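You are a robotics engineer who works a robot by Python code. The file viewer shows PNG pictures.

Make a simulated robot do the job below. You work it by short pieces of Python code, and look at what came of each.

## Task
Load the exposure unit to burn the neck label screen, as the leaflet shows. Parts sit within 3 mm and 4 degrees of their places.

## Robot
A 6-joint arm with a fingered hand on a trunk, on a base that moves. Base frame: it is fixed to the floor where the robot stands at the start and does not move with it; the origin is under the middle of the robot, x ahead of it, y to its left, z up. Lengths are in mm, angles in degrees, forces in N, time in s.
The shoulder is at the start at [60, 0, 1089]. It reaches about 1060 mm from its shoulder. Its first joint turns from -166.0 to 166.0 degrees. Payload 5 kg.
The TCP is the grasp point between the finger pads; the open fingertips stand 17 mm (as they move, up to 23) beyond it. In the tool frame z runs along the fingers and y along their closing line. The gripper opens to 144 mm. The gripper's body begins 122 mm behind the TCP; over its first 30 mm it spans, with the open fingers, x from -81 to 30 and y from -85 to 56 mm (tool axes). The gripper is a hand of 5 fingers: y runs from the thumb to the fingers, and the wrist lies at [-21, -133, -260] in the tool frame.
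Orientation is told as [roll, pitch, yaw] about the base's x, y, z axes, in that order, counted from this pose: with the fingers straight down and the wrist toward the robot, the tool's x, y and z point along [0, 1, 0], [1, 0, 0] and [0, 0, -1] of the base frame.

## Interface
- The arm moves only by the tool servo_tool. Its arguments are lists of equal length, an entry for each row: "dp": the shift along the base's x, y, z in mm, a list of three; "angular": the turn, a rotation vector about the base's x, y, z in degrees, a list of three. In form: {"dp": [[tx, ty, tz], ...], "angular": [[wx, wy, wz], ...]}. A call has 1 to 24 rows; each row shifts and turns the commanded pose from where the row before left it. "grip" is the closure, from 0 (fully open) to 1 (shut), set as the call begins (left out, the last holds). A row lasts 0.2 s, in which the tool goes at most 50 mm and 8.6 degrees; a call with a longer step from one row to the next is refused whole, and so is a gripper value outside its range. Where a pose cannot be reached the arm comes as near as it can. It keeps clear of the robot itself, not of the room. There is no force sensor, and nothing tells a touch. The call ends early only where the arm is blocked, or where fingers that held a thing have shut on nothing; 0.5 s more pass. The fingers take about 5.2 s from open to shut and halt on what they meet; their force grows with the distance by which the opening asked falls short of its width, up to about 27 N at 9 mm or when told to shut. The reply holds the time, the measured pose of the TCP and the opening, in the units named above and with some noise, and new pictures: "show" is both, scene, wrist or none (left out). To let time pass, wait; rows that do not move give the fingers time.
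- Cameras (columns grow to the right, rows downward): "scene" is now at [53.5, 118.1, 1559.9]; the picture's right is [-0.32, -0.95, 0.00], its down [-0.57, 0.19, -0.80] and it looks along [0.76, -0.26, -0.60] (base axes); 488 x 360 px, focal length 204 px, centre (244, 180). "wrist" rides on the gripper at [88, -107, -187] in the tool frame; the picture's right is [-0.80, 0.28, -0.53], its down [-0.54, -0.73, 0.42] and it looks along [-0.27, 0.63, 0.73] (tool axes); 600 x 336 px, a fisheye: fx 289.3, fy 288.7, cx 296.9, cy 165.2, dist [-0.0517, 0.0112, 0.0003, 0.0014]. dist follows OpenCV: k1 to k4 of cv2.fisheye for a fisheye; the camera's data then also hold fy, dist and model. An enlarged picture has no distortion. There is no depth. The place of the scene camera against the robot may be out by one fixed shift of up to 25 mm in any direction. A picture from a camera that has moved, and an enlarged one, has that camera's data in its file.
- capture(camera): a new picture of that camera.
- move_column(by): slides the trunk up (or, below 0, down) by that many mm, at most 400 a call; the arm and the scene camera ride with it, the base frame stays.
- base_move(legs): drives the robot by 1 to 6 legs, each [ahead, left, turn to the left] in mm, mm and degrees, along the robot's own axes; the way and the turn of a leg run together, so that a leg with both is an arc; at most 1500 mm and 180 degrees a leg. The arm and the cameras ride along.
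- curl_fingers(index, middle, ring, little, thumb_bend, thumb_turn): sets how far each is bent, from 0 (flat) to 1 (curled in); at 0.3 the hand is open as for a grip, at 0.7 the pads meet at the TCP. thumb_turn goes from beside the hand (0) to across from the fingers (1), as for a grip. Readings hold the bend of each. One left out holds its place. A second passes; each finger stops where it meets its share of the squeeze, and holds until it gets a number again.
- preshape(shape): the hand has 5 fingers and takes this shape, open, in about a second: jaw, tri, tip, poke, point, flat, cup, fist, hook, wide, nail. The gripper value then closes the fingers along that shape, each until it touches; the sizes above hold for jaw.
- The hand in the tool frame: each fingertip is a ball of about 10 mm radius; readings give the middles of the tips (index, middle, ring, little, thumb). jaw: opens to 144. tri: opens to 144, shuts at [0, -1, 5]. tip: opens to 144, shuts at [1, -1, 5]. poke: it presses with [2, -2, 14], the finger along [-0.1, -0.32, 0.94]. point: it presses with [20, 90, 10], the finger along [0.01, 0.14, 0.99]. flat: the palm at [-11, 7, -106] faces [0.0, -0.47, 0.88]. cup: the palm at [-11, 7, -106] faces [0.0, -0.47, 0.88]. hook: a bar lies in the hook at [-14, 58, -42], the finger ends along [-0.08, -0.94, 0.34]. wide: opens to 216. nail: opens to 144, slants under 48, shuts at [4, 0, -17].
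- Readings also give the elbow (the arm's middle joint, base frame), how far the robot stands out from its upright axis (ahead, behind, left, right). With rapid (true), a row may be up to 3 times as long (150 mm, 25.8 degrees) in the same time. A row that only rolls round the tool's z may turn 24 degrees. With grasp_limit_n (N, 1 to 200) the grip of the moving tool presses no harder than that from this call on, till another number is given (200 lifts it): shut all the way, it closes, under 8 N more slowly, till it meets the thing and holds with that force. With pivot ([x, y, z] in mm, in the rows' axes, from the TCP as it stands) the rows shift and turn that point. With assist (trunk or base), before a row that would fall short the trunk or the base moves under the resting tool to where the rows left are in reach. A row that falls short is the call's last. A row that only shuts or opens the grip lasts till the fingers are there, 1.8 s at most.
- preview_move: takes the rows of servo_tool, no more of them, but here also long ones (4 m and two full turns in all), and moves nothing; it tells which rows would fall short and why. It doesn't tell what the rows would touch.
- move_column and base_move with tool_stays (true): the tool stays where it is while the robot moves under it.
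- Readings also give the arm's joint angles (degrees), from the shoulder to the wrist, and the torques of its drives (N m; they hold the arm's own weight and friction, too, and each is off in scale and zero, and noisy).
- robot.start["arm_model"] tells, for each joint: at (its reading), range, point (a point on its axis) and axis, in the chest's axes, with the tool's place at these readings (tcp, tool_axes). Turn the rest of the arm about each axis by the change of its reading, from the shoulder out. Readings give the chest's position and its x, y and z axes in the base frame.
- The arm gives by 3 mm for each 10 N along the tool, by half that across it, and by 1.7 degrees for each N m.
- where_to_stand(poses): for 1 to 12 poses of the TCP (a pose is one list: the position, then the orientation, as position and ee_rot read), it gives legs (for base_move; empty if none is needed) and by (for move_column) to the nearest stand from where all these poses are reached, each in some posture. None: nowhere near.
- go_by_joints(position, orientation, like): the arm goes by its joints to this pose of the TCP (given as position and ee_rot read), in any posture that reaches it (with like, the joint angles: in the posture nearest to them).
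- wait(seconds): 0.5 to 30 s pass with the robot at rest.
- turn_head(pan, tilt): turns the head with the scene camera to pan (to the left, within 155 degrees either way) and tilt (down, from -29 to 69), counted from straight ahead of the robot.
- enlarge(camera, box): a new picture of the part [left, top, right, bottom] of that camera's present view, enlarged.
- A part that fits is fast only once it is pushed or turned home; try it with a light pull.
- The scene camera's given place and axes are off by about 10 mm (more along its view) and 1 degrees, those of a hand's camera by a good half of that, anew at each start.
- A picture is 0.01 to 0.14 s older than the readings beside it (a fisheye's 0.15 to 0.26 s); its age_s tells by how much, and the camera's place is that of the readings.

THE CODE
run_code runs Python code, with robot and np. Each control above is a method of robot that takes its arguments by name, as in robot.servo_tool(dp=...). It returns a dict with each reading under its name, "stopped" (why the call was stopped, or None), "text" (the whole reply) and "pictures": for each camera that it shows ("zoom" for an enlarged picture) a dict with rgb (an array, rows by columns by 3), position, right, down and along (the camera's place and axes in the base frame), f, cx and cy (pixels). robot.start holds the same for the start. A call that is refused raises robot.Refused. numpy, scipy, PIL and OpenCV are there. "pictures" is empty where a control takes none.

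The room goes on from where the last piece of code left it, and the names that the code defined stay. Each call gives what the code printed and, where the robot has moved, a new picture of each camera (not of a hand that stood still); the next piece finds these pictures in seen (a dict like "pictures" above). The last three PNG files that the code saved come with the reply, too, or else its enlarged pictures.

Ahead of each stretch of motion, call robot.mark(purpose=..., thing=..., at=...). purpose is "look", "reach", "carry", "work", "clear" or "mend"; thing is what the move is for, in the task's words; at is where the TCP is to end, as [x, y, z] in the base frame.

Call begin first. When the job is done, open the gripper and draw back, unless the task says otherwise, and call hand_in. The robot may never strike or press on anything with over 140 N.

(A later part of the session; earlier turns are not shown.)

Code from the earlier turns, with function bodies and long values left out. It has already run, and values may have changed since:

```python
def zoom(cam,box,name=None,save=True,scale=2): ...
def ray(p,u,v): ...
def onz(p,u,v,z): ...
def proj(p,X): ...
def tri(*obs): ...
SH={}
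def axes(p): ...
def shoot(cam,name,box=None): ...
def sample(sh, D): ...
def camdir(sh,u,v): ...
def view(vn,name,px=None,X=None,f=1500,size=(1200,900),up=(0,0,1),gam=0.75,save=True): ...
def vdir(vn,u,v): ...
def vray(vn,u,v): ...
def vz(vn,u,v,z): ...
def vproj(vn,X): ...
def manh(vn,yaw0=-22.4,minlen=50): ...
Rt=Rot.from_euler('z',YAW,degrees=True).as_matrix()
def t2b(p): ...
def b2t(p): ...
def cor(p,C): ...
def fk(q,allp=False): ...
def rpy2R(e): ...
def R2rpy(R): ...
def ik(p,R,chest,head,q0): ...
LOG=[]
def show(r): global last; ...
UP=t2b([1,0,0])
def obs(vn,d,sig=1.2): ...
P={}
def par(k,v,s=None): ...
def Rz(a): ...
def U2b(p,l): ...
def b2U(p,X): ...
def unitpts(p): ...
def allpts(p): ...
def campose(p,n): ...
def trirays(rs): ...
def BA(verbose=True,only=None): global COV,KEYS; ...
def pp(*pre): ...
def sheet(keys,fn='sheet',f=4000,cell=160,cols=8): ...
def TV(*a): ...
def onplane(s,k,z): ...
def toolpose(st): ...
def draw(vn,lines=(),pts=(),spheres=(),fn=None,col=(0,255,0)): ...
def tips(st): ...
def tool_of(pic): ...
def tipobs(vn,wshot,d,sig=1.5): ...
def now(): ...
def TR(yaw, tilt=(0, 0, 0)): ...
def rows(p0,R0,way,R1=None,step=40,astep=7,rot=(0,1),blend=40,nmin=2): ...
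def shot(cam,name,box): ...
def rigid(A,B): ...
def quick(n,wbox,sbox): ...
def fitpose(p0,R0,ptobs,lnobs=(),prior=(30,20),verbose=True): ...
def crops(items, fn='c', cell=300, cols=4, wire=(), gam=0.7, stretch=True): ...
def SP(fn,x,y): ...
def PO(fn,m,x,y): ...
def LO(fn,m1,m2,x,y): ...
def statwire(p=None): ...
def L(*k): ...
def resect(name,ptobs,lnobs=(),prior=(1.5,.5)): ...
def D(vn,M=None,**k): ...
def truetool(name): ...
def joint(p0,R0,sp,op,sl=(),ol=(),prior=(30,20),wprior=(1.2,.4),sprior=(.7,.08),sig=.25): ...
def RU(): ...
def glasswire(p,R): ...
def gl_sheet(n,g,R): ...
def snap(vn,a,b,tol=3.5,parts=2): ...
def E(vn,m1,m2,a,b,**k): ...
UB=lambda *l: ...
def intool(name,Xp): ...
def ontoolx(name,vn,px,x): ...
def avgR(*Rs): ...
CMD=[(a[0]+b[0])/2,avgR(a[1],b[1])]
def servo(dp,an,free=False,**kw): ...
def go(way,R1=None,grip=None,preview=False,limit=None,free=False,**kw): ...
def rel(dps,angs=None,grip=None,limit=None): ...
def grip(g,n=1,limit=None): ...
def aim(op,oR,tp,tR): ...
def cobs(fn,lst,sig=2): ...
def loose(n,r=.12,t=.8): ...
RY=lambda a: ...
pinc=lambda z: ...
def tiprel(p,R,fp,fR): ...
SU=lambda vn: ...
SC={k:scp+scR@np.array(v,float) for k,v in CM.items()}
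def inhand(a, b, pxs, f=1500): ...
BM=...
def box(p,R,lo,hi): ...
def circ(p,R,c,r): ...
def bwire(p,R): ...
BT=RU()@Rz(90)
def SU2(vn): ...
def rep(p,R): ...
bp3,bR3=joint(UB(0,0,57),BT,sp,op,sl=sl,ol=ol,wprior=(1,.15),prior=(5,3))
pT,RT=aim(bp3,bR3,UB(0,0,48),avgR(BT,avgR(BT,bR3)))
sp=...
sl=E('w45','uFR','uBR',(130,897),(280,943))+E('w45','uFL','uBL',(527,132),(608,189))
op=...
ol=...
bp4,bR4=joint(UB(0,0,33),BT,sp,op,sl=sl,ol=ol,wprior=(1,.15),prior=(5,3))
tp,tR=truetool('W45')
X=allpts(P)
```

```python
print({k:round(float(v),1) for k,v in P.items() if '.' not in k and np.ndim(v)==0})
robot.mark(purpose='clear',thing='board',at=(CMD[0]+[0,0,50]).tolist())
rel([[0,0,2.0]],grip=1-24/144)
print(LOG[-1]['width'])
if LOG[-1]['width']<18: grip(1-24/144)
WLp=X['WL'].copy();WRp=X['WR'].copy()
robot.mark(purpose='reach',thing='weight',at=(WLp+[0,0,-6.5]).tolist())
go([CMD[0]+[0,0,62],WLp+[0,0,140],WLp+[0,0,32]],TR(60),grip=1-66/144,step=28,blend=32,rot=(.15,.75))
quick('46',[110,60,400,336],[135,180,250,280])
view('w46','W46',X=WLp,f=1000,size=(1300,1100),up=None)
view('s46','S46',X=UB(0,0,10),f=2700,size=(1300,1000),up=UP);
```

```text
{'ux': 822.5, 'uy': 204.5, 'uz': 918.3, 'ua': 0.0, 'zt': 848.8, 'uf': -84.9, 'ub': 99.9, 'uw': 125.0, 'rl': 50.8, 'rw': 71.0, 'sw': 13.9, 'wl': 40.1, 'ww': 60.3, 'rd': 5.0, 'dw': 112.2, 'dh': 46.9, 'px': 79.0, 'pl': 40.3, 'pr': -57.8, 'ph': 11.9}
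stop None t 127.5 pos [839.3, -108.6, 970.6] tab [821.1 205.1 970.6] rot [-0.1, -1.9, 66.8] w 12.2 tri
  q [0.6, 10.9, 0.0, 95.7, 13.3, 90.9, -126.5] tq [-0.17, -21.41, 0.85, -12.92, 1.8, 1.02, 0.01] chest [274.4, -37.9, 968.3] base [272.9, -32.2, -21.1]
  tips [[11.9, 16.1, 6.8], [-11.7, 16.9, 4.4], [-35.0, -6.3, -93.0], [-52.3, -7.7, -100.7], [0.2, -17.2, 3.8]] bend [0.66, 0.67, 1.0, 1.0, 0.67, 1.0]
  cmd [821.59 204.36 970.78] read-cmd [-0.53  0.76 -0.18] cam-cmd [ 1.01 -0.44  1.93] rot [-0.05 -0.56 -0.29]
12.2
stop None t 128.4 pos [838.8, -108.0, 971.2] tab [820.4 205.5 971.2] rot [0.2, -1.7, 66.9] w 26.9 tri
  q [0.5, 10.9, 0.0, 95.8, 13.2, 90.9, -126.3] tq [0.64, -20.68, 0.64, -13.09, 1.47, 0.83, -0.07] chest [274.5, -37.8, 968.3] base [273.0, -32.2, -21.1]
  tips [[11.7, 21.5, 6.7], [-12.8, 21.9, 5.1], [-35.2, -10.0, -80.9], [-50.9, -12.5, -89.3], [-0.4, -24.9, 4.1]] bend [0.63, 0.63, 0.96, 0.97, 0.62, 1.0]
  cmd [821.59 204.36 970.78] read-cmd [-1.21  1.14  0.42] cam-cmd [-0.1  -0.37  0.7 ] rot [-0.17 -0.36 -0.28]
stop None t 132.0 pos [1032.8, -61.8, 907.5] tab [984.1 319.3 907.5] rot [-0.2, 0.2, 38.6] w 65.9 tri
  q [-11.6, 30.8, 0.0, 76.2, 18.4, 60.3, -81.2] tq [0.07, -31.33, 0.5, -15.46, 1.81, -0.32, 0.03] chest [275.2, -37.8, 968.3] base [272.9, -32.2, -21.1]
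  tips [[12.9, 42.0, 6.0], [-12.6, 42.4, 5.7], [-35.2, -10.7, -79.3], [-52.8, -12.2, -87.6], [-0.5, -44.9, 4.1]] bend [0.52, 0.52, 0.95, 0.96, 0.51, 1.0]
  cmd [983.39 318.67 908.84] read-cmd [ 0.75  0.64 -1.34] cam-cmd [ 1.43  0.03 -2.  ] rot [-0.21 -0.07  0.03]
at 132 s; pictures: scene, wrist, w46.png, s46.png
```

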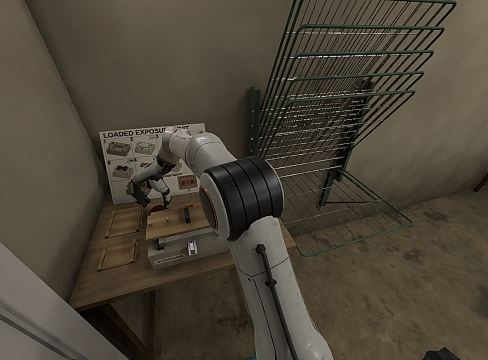

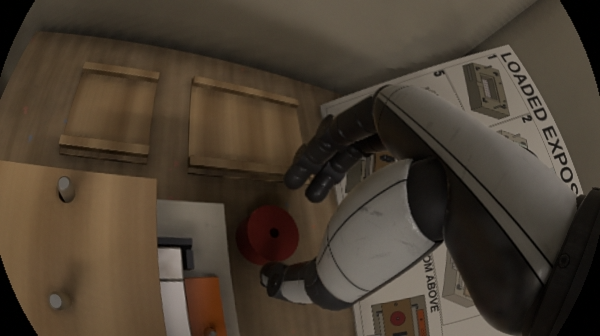

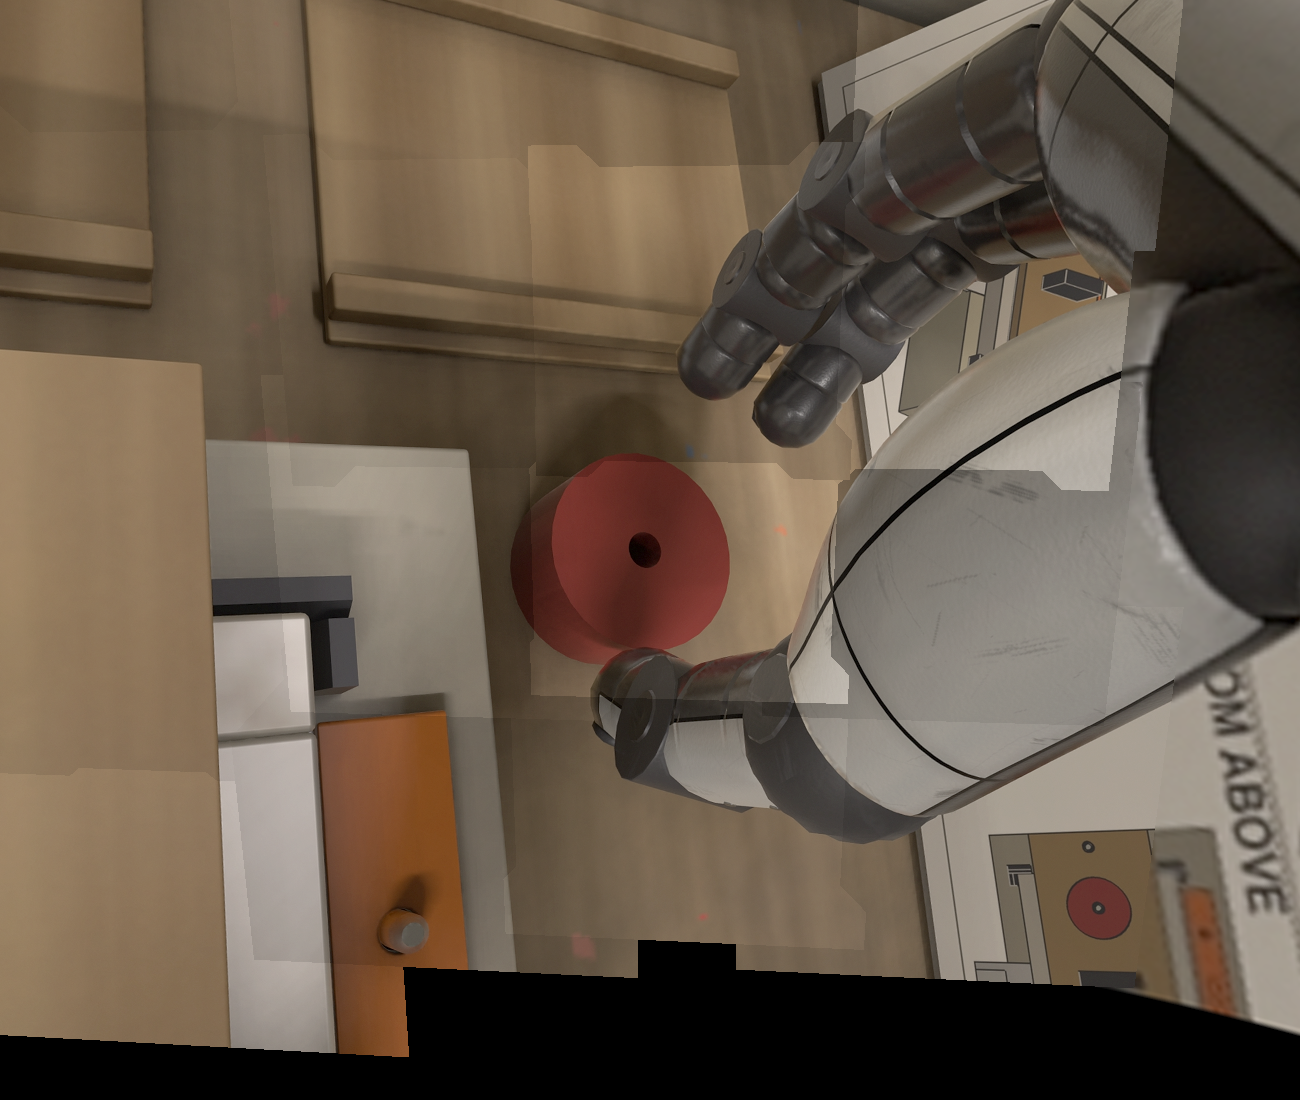

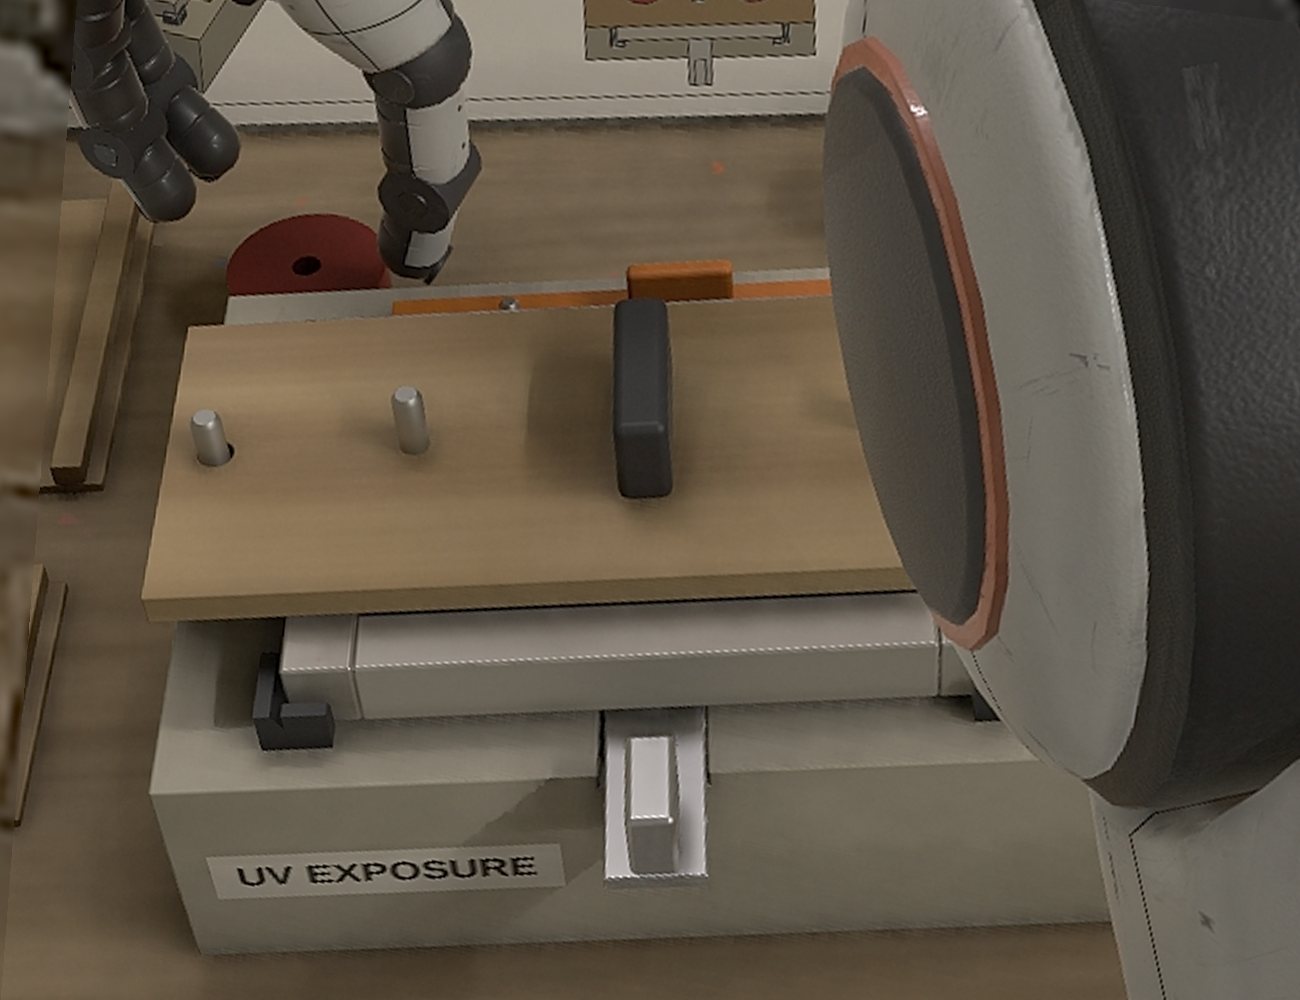

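```python
shot('wrist','W46',[20,60,400,336])
view('w46','W46',X=WLp,f=1000,size=(1300,1100),up=None)
view('w46b','W46',X=UB(40,90,30),f=800,size=(1100,1000),up=None)
for px,z in [((600,368),852),((600,333),860),((600,300),860)]: print(b2t(vz('w46',*px,z)))
print({k:b2t(v).round(1) for k,v in X.items() if k[0]=='o'})
```

```text
[988.87 378.61 852.  ]
[985.84 385.67 860.  ]
[987.14 395.92 860.  ]
{'omFL': array([890.1, -25.1, 869.5]), 'omBL': array([981.4, -14.7, 869.4]), 'onBL': array([961. , -17. , 869.4]), 'oFL': array([883.4,  26.7, 869.4]), 'oBR': array([ 992.1, -103.5,  869.4]), 'onFL': array([909.8, -23.9, 869.5]), 'onBR': array([965.8, -53.2, 869.5]), 'omBR': array([985.8, -51.9, 869.4]), 'oBL': array([975.1,  37.6, 869.4])}
at 132 s; pictures: w46.png, w46b.png
```

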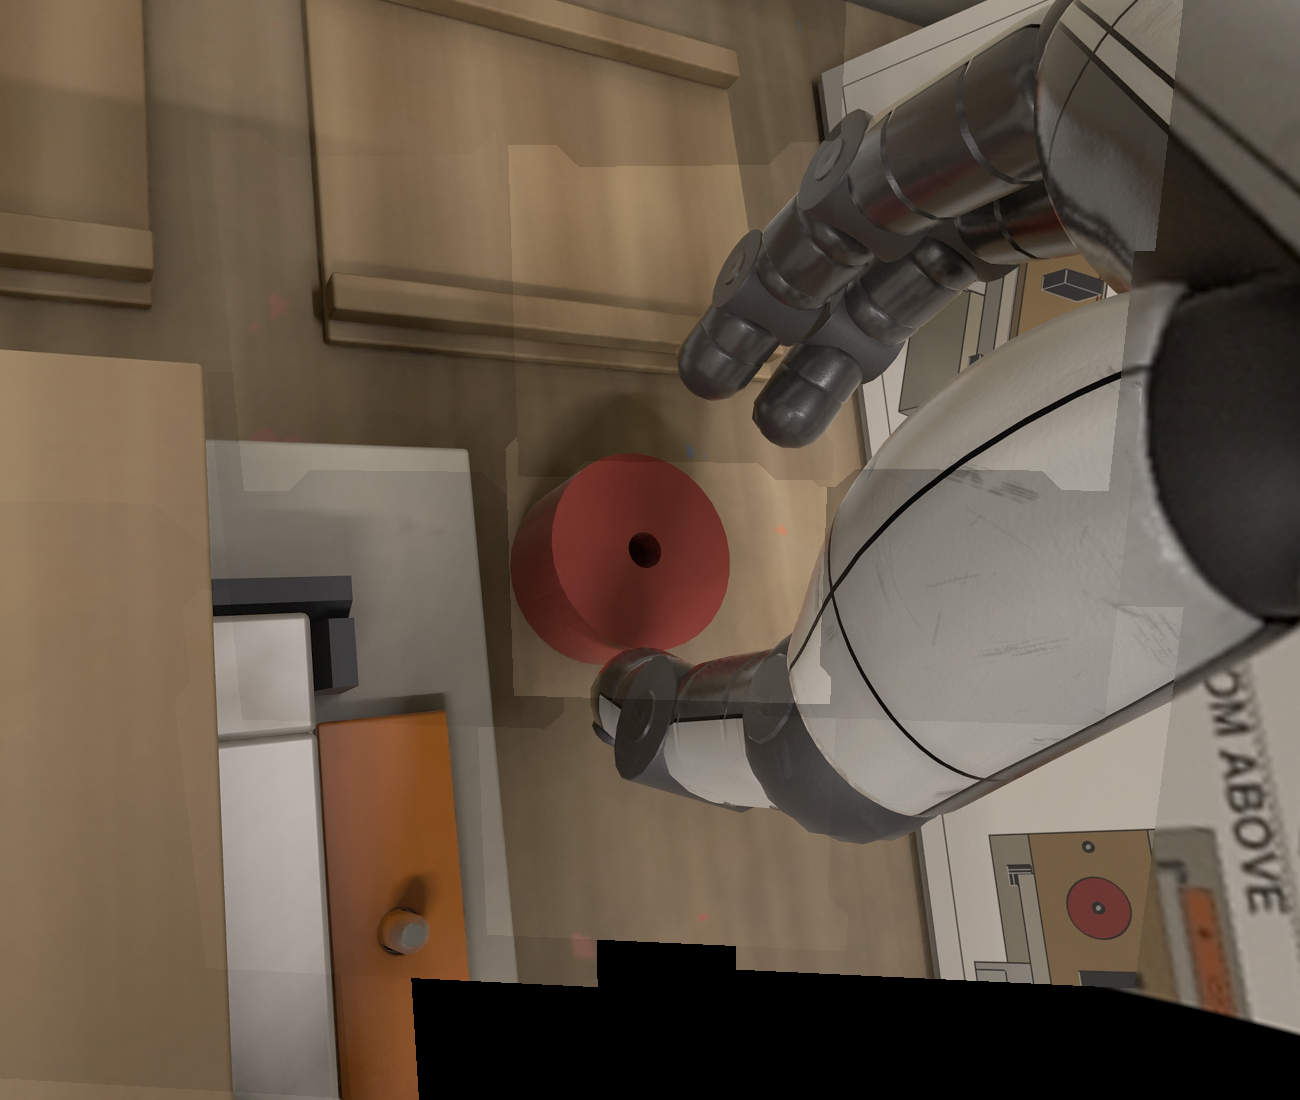

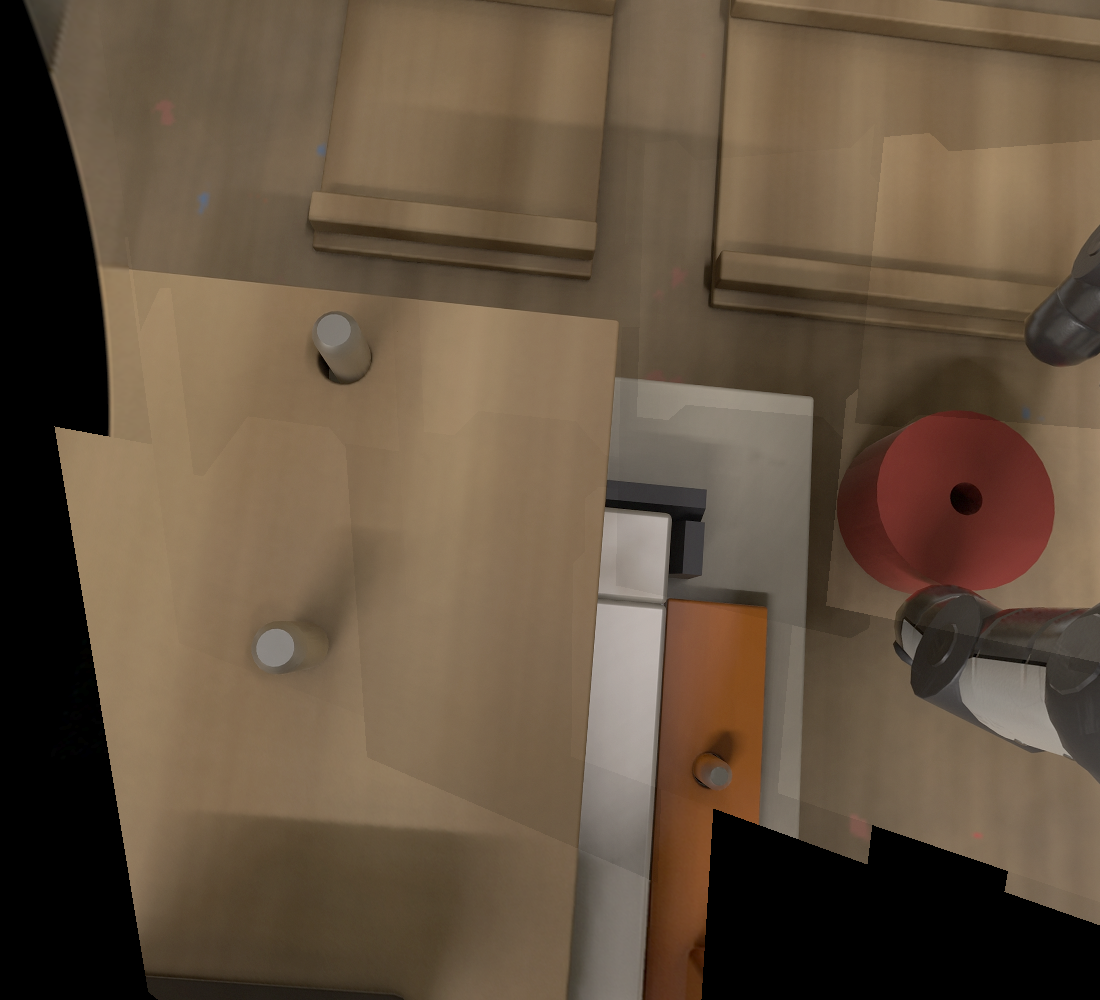

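```python
sp=D('s46',uFL=(151,795),uFLb=(203,954),dowL=(205.5,416),uBL=(229,296),WL=(306.5,265.5))+D('w46',uBL=(468,449),WL=(645,549.5),pinL=(411,933))+D('w46b',dowL=(333.5,330.5))+D('s46',SC,cFL=(281,673))+D('w46',SC,cBL=(310,613))
sl=E('w46','uFL','uBL',(215,440),(455,449))+E('w46','uBR','uBL',(470,465),(516,960))
op=D('s46',BM,BL=(143,599),BR=(189,326),p2=(406,392.5))+D('w46b',BM,BR=(618,320),p2=(275,647.5))
ol=E('w46b',BM['FR'],BM['BR'],(613,400),(570,960),tol=3)+E('w46b',BM['BL'],BM['BR'],(200,277),(600,319))
bp5,bR5=joint(bp4,bR4,sp,op,sl=sl,ol=ol,wprior=(1.2,.15),prior=(1,.2));rep(bp5,bR5)
tp,tR=truetool('W46');print('tool-weight',b2t(tp-WLp),'true-cmd',b2t(tp-CMD[0]));print(tiprel(tp,tR,WLp,tR))
a=vz('w46b',251,648,(bp5+[0,0,17])[2]);b=vz('w46b',275,622,(bp5+[0,0,17])[2]);c=vz('w46b',277,672,(bp5+[0,0,17])[2]);print('peg dia',np.linalg.norm(b-c),'top',np.linalg.norm(vz('w46b',275,629,bp5[2]+18)-vz('w46b',275,666,bp5[2]+18)))
view('m29','W29',X=UB(45,-40,10),f=2500,size=(1100,800),up=UP)
print({k:b2U(P,v).round(1) for k,v in SC.items()})
L=[]
for z,c in [(21.3,(0,255,0)),(3.3,(0,255,255))]:
    L.append(([UB(*b2U(P,SC['ciBL'])[:2],z)*.4+.6*UB(*b2U(P,SC['ciBR'])[:2],z),UB(*b2U(P,SC['ciBL'])[:2],z)*.25+.75*UB(*b2U(P,SC['ciBR'])[:2],z)],c))
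draw('m29',L);
```

```text
S46 shift [-0.49 -0.06 -0.08  0.07  0.03 -0.04]
W46 shift [-0.56 -0.79  2.52 -0.01 -0.04 -0.06]
pose [822.17 203.88 952.71] in unit [-0.33 -0.61 34.42] rpy [ 0.03  0.   90.14] sd [0.24 0.15 0.41 0.16 0.16 0.11]
 res [0.3 0.4 0.4 0.2 0.4 0.2 0.3 0.3 0.1 0.6 0.4 0.1 0.1 0.3 0.1 0.1] [ 0.   0.  -0.2 -0.1 -0.1 -0.  -0.  -0.1]
{'h1': array([  -0.06, -112.81,   34.42]), 'h2': array([ -0.6 , 111.59,  34.42]), 'p1': array([ -0.18, -60.61,  52.42]), 'p2': array([-0.47, 59.39, 52.42])}
tool-weight [ 1.05 -0.92 32.59] true-cmd [ 1.05 -0.92  0.59]
[[  11.4   41.7  -26.6]
 [ -14.1   42.1  -26.9]
 [ -36.7  -11.  -111.9]
 [ -54.3  -12.5 -120.2]
 [  -2.   -45.2  -28.5]]
peg dia 7.516100347922299 top 5.499588245240664
{'cFL': array([-64.8,  90.3,  21.2]), 'cFR': array([-65.1, -89.3,  21.4]), 'cBL': array([64.6, 90.3, 21.1]), 'cBR': array([ 64.3, -89.7,  21.3]), 'ciFL': array([-47.6,  72.5,  21.2]), 'ciFR': array([-47.8, -71.5,  21.4]), 'ciBL': array([46.7, 72.3, 21.1]), 'ciBR': array([ 46.5, -71.7,  21.3])}
at 132 s; pictures: m29.png
```

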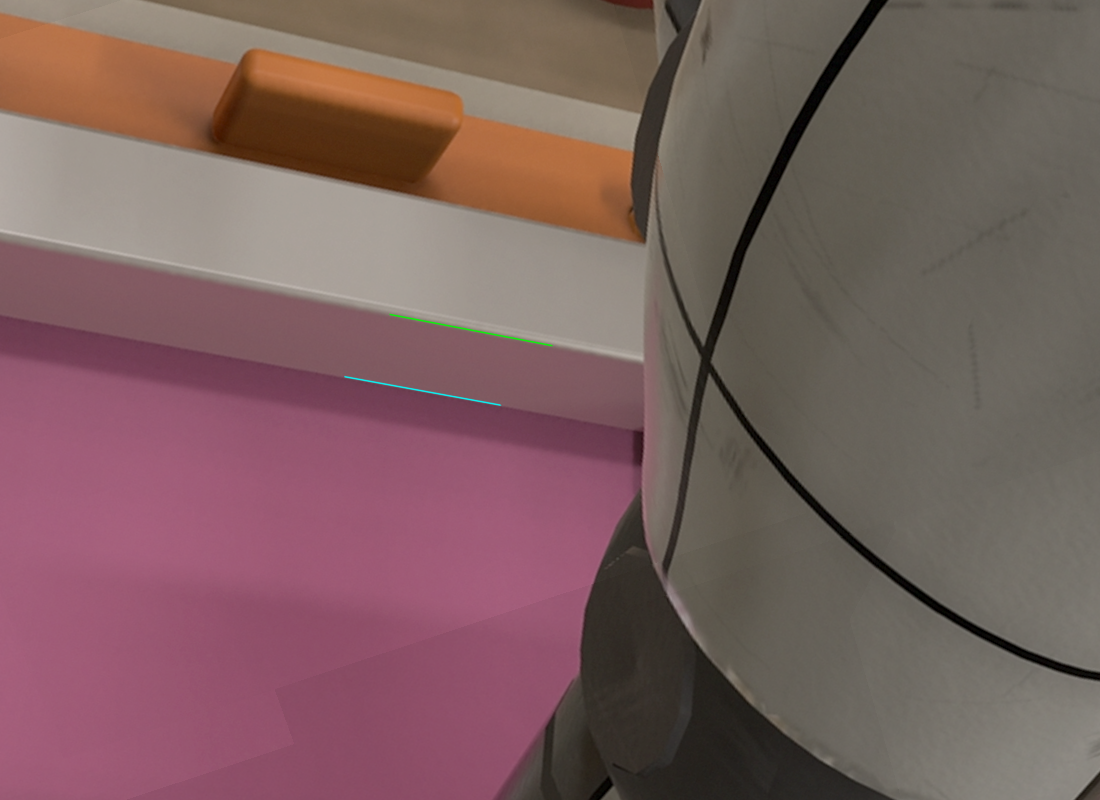

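```python
p=CMD[0]+t2b([-1.0,0.8,0]);p[2]=870.8
r=go([p],step=14)
dz=(r['position'][2]+LOG[-1]['cam'][0][2])/2-CMD[0][2]
if dz<3: grip(1.0,1,limit=200)
quick('47',[110,60,400,336],[135,180,250,280])
view('w47','W47',X=WLp,f=1000,size=(1300,1100),up=None)
view('s47','S47',X=UB(0,0,10),f=2700,size=(1300,1000),up=UP);
```

```text
stop None t 133.5 pos [1032.8, -60.6, 869.6] tab [983.7 320.4 869.6] rot [-0.4, 0.1, 38.7] w 65.9 tri
  q [-11.8, 32.4, 0.0, 79.2, 21.9, 55.8, -83.1] tq [0.57, -32.4, 0.19, -15.72, 1.74, -0.22, -0.01] chest [275.2, -37.8, 968.3] base [272.9, -32.2, -21.1]
  tips [[12.9, 42.0, 6.0], [-12.6, 42.4, 5.7], [-35.2, -10.7, -79.3], [-52.8, -12.2, -87.6], [-0.5, -44.9, 4.1]] bend [0.52, 0.52, 0.95, 0.96, 0.51, 1.0]
  cmd [982.39 319.47 870.8 ] read-cmd [ 1.31  0.96 -1.2 ] cam-cmd [ 0.55  1.73 -0.61] rot [-0.27 -0.15  0.05]
stop None t 135.4 pos [1032.8, -61.0, 870.1] tab [983.9 320.1 870.1] rot [-0.2, -0.1, 38.6] w 37.5 tri
  q [-11.7, 32.3, 0.0, 79.3, 22.2, 55.7, -83.2] tq [-0.09, -31.53, 0.54, -15.18, 1.89, -0.07, 0.08] chest [275.2, -37.9, 968.3] base [272.9, -32.2, -21.2]
  tips [[13.5, 25.6, 5.2], [-12.9, 26.0, 5.3], [-35.3, -9.4, -85.9], [-50.7, -10.3, -94.2], [-0.1, -35.2, 3.8]] bend [0.61, 0.62, 0.99, 1.0, 0.56, 1.0]
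  cmd [982.39 319.47 870.8 ] read-cmd [ 1.46  0.58 -0.7 ] cam-cmd [ 1.94 -0.63 -1.1 ] rot [-0.05 -0.22  0.  ]
at 135 s; pictures: scene, wrist, w47.png, s47.png
```

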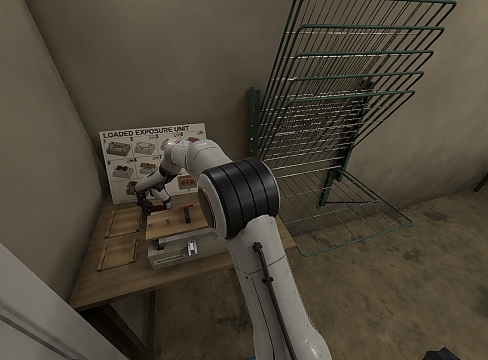

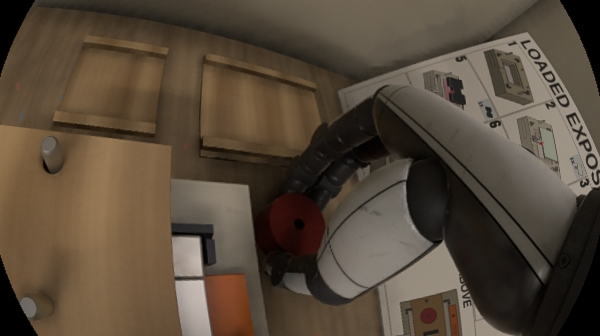

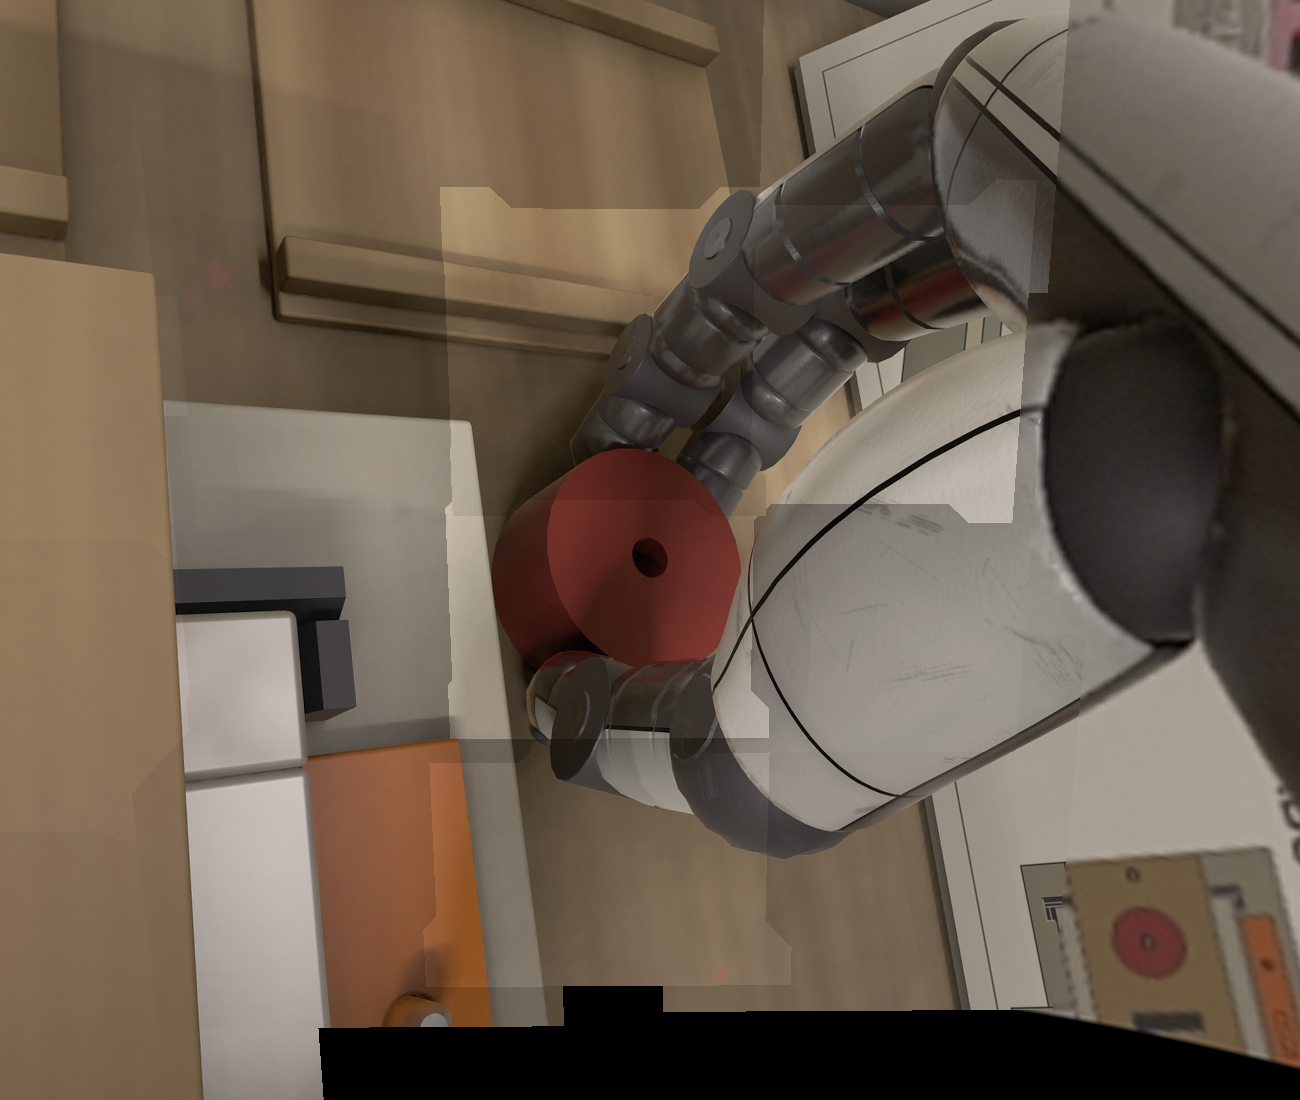

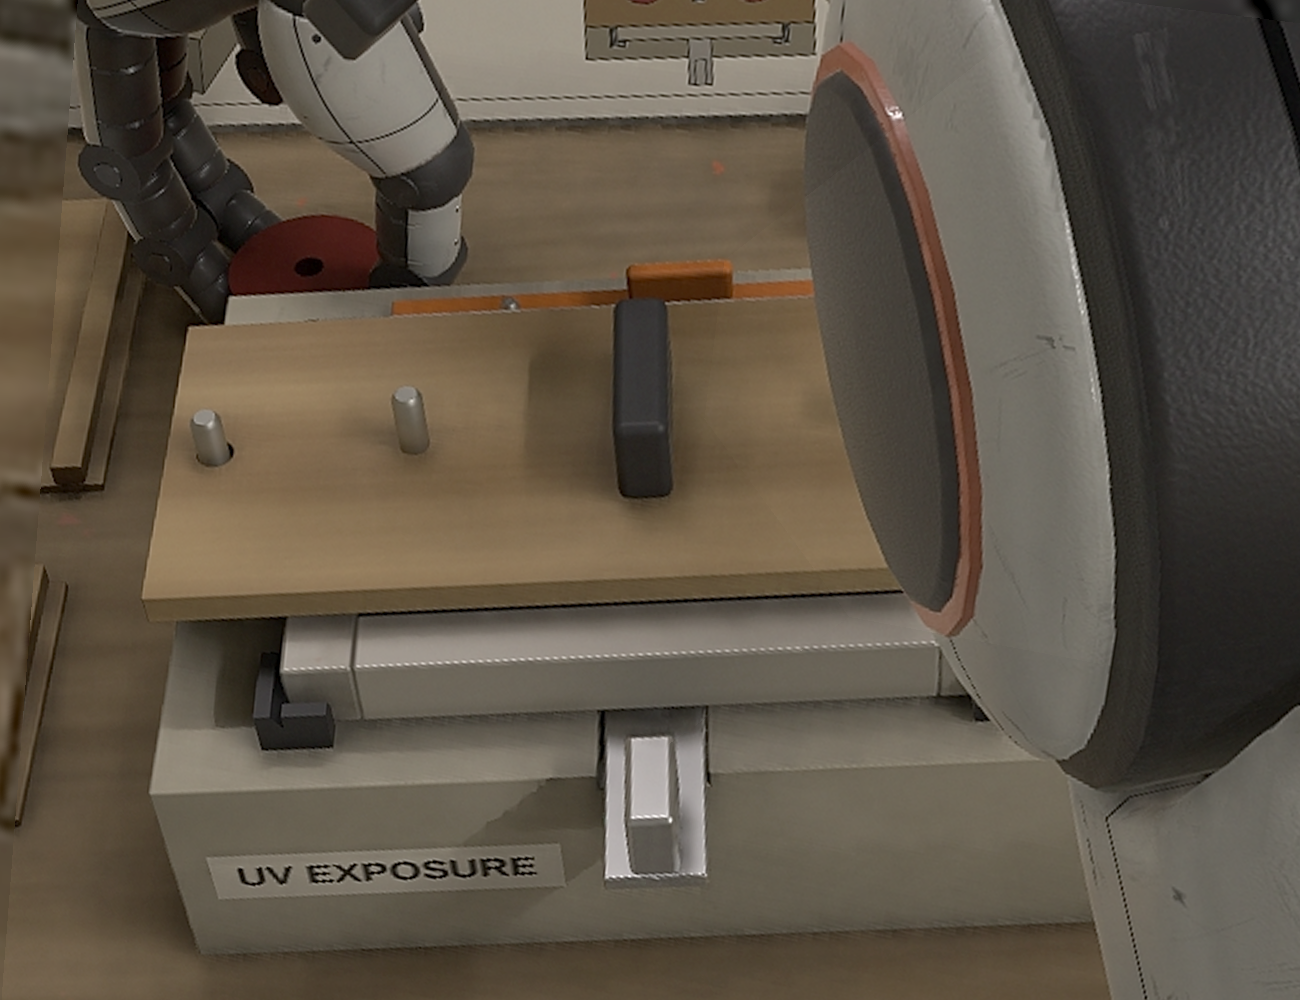

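```python
PEG={k:bp5+bR5@np.array(BM[k])-[0,0,.5] for k in('p1','p2')}
robot.mark(purpose='carry',thing='weight',at=(PEG['p2']+[0,0,3.5]).tolist())
go([CMD[0]+[0,0,30]],step=10)
quick('48',[60,60,400,336],[135,180,250,280])
view('w48','W48',X=WLp+[0,0,30],f=1000,size=(1300,1100),up=None)
view('s48','S48',X=UB(0,0,10),f=2700,size=(1300,1000),up=UP);
```

```text
stop None t 136.9 pos [1030.2, -60.4, 899.9] tab [981.2 319.7 899.9] rot [-0.2, 0.0, 38.6] w 37.0 tri
  q [-11.7, 30.7, 0.0, 77.4, 19.3, 59.1, -81.5] tq [0.97, -33.5, 0.61, -17.45, 2.09, -0.17, 0.02] chest [274.2, -38.4, 968.0] base [272.9, -32.2, -21.1]
  tips [[13.5, 25.6, 5.2], [-12.9, 26.0, 5.3], [-34.4, -5.5, -93.2], [-51.5, -7.5, -99.6], [-0.1, -35.2, 3.8]] bend [0.61, 0.61, 1.0, 1.0, 0.56, 1.0]
  cmd [982.39 319.47 900.8 ] read-cmd [-1.18  0.19 -0.9 ] cam-cmd [-0.25 -1.48 -0.58] rot [-0.18 -0.18  0.02]
at 137 s; pictures: scene, wrist, w48.png, s48.png
```

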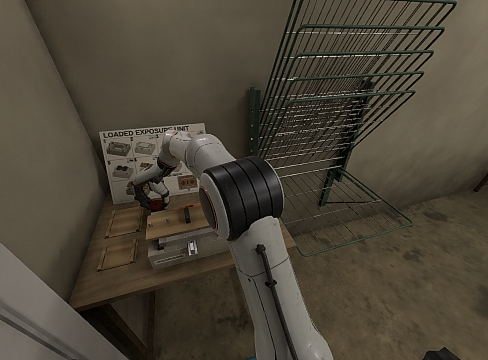

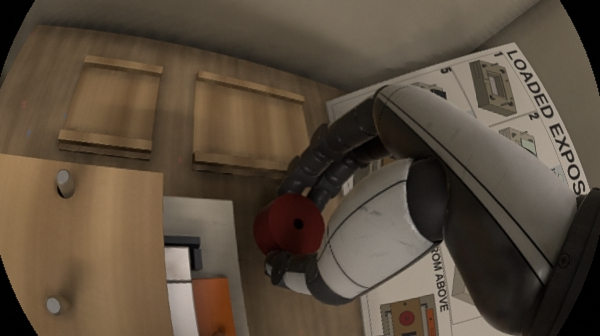

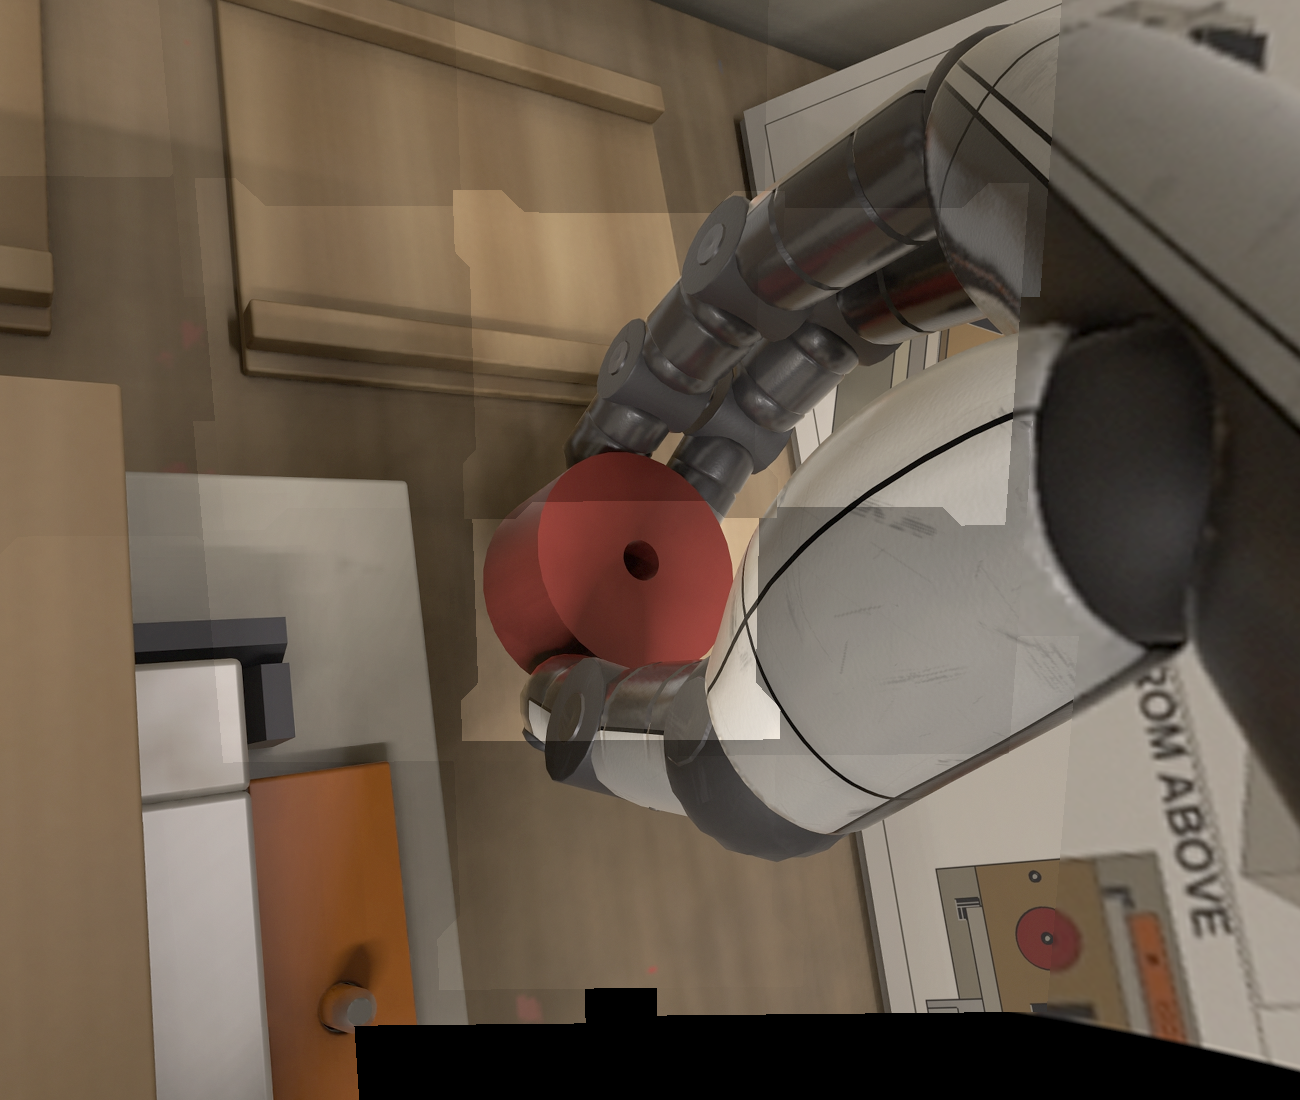

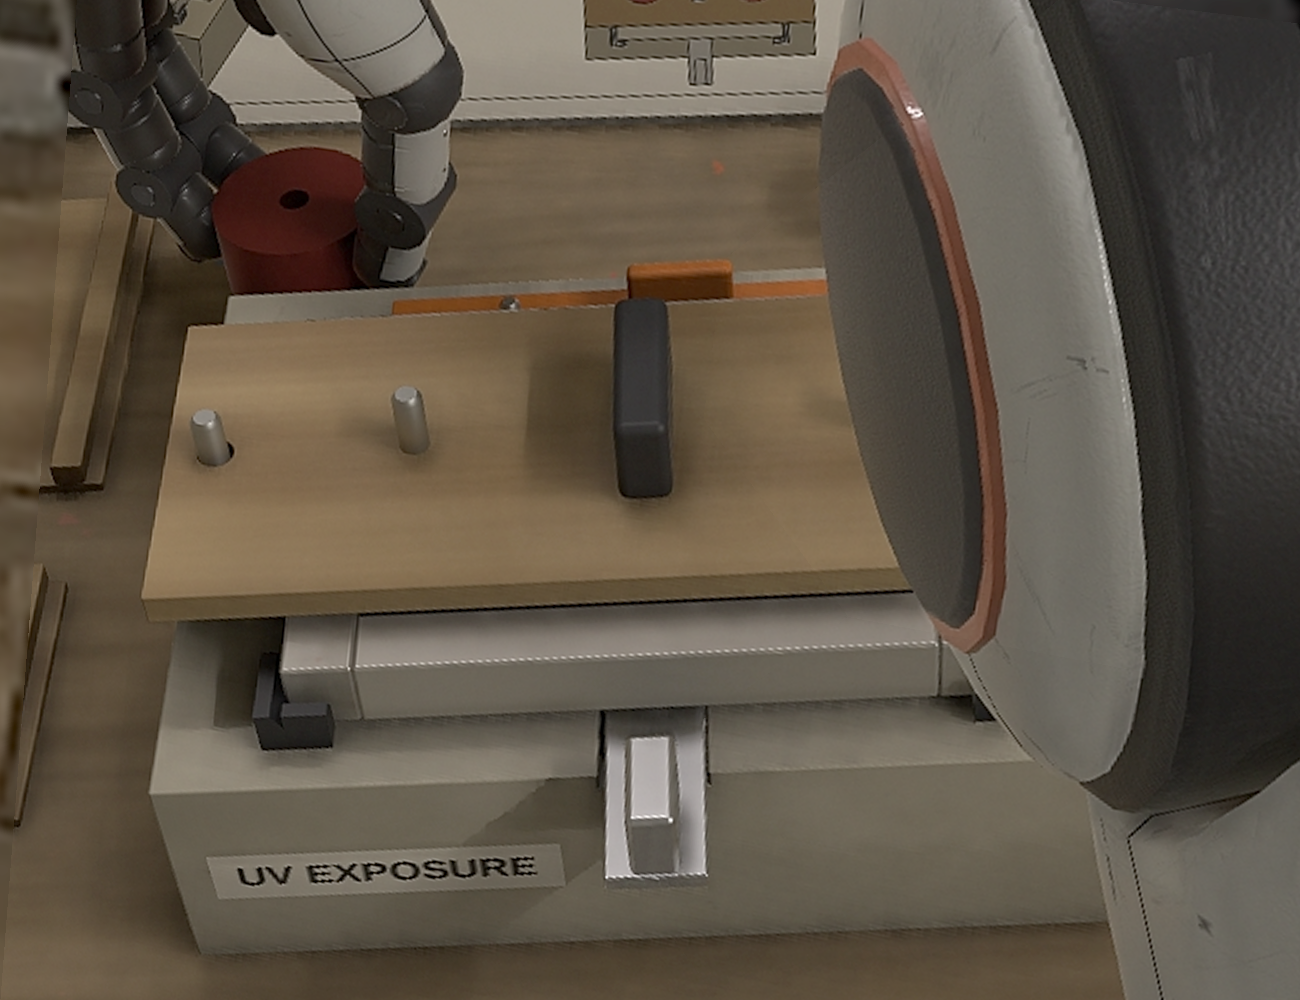

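```python
wp,e=trirays([vray('w48',641,560),vray('s48',294.5,199)]);print(b2t(wp),e,'in tool',(wp-CMD[0])@CMD[1])
pT,RT=aim(wp,Rt,PEG['p2']+[0,0,28+6],Rt@Rz(-20));print(b2t(pT))
a=CMD[0].copy();a[2]=1016;b=pT.copy();b[2]=1016
go([a,b,pT],RT,step=26,blend=55,rot=(.3,.85))
quick('49',[110,60,400,336],[135,185,250,280])
view('w49','W49',X=PEG['p2']+[0,0,20],f=1000,size=(1300,1100),up=None)
view('s49','S49',X=UB(0,0,10),f=2700,size=(1300,1000),up=UP);
```

```text
[980.31 316.72 907.17] [0.4, 0.4] in tool [ 0.43 -3.42 -6.37]
[824.88 265.75 997.84]
stop None t 140.2 pos [864.8, -52.7, 997.5] tab [824.4 266.5 997.5] rot [-0.1, 0.0, 18.6] w 36.2 tri
  q [-13.4, -4.5, 0.0, 109.2, 9.3, 50.5, -51.7] tq [0.59, -19.66, 0.55, -19.06, 1.44, -1.33, 0.05] chest [274.6, -38.1, 968.9] base [272.9, -32.2, -21.1]
  tips [[13.5, 25.6, 5.2], [-11.9, 25.9, 5.0], [-34.4, -5.5, -93.2], [-51.5, -7.5, -99.6], [-0.1, -35.2, 3.8]] bend [0.61, 0.61, 1.0, 1.0, 0.56, 1.0]
  cmd [824.88 265.75 997.84] read-cmd [-0.47  0.73 -0.34] cam-cmd [ 0.35 -0.26 -1.13] rot [-0.11 -0.1   0.02]
at 140 s; pictures: scene, wrist, w49.png, s49.png
```

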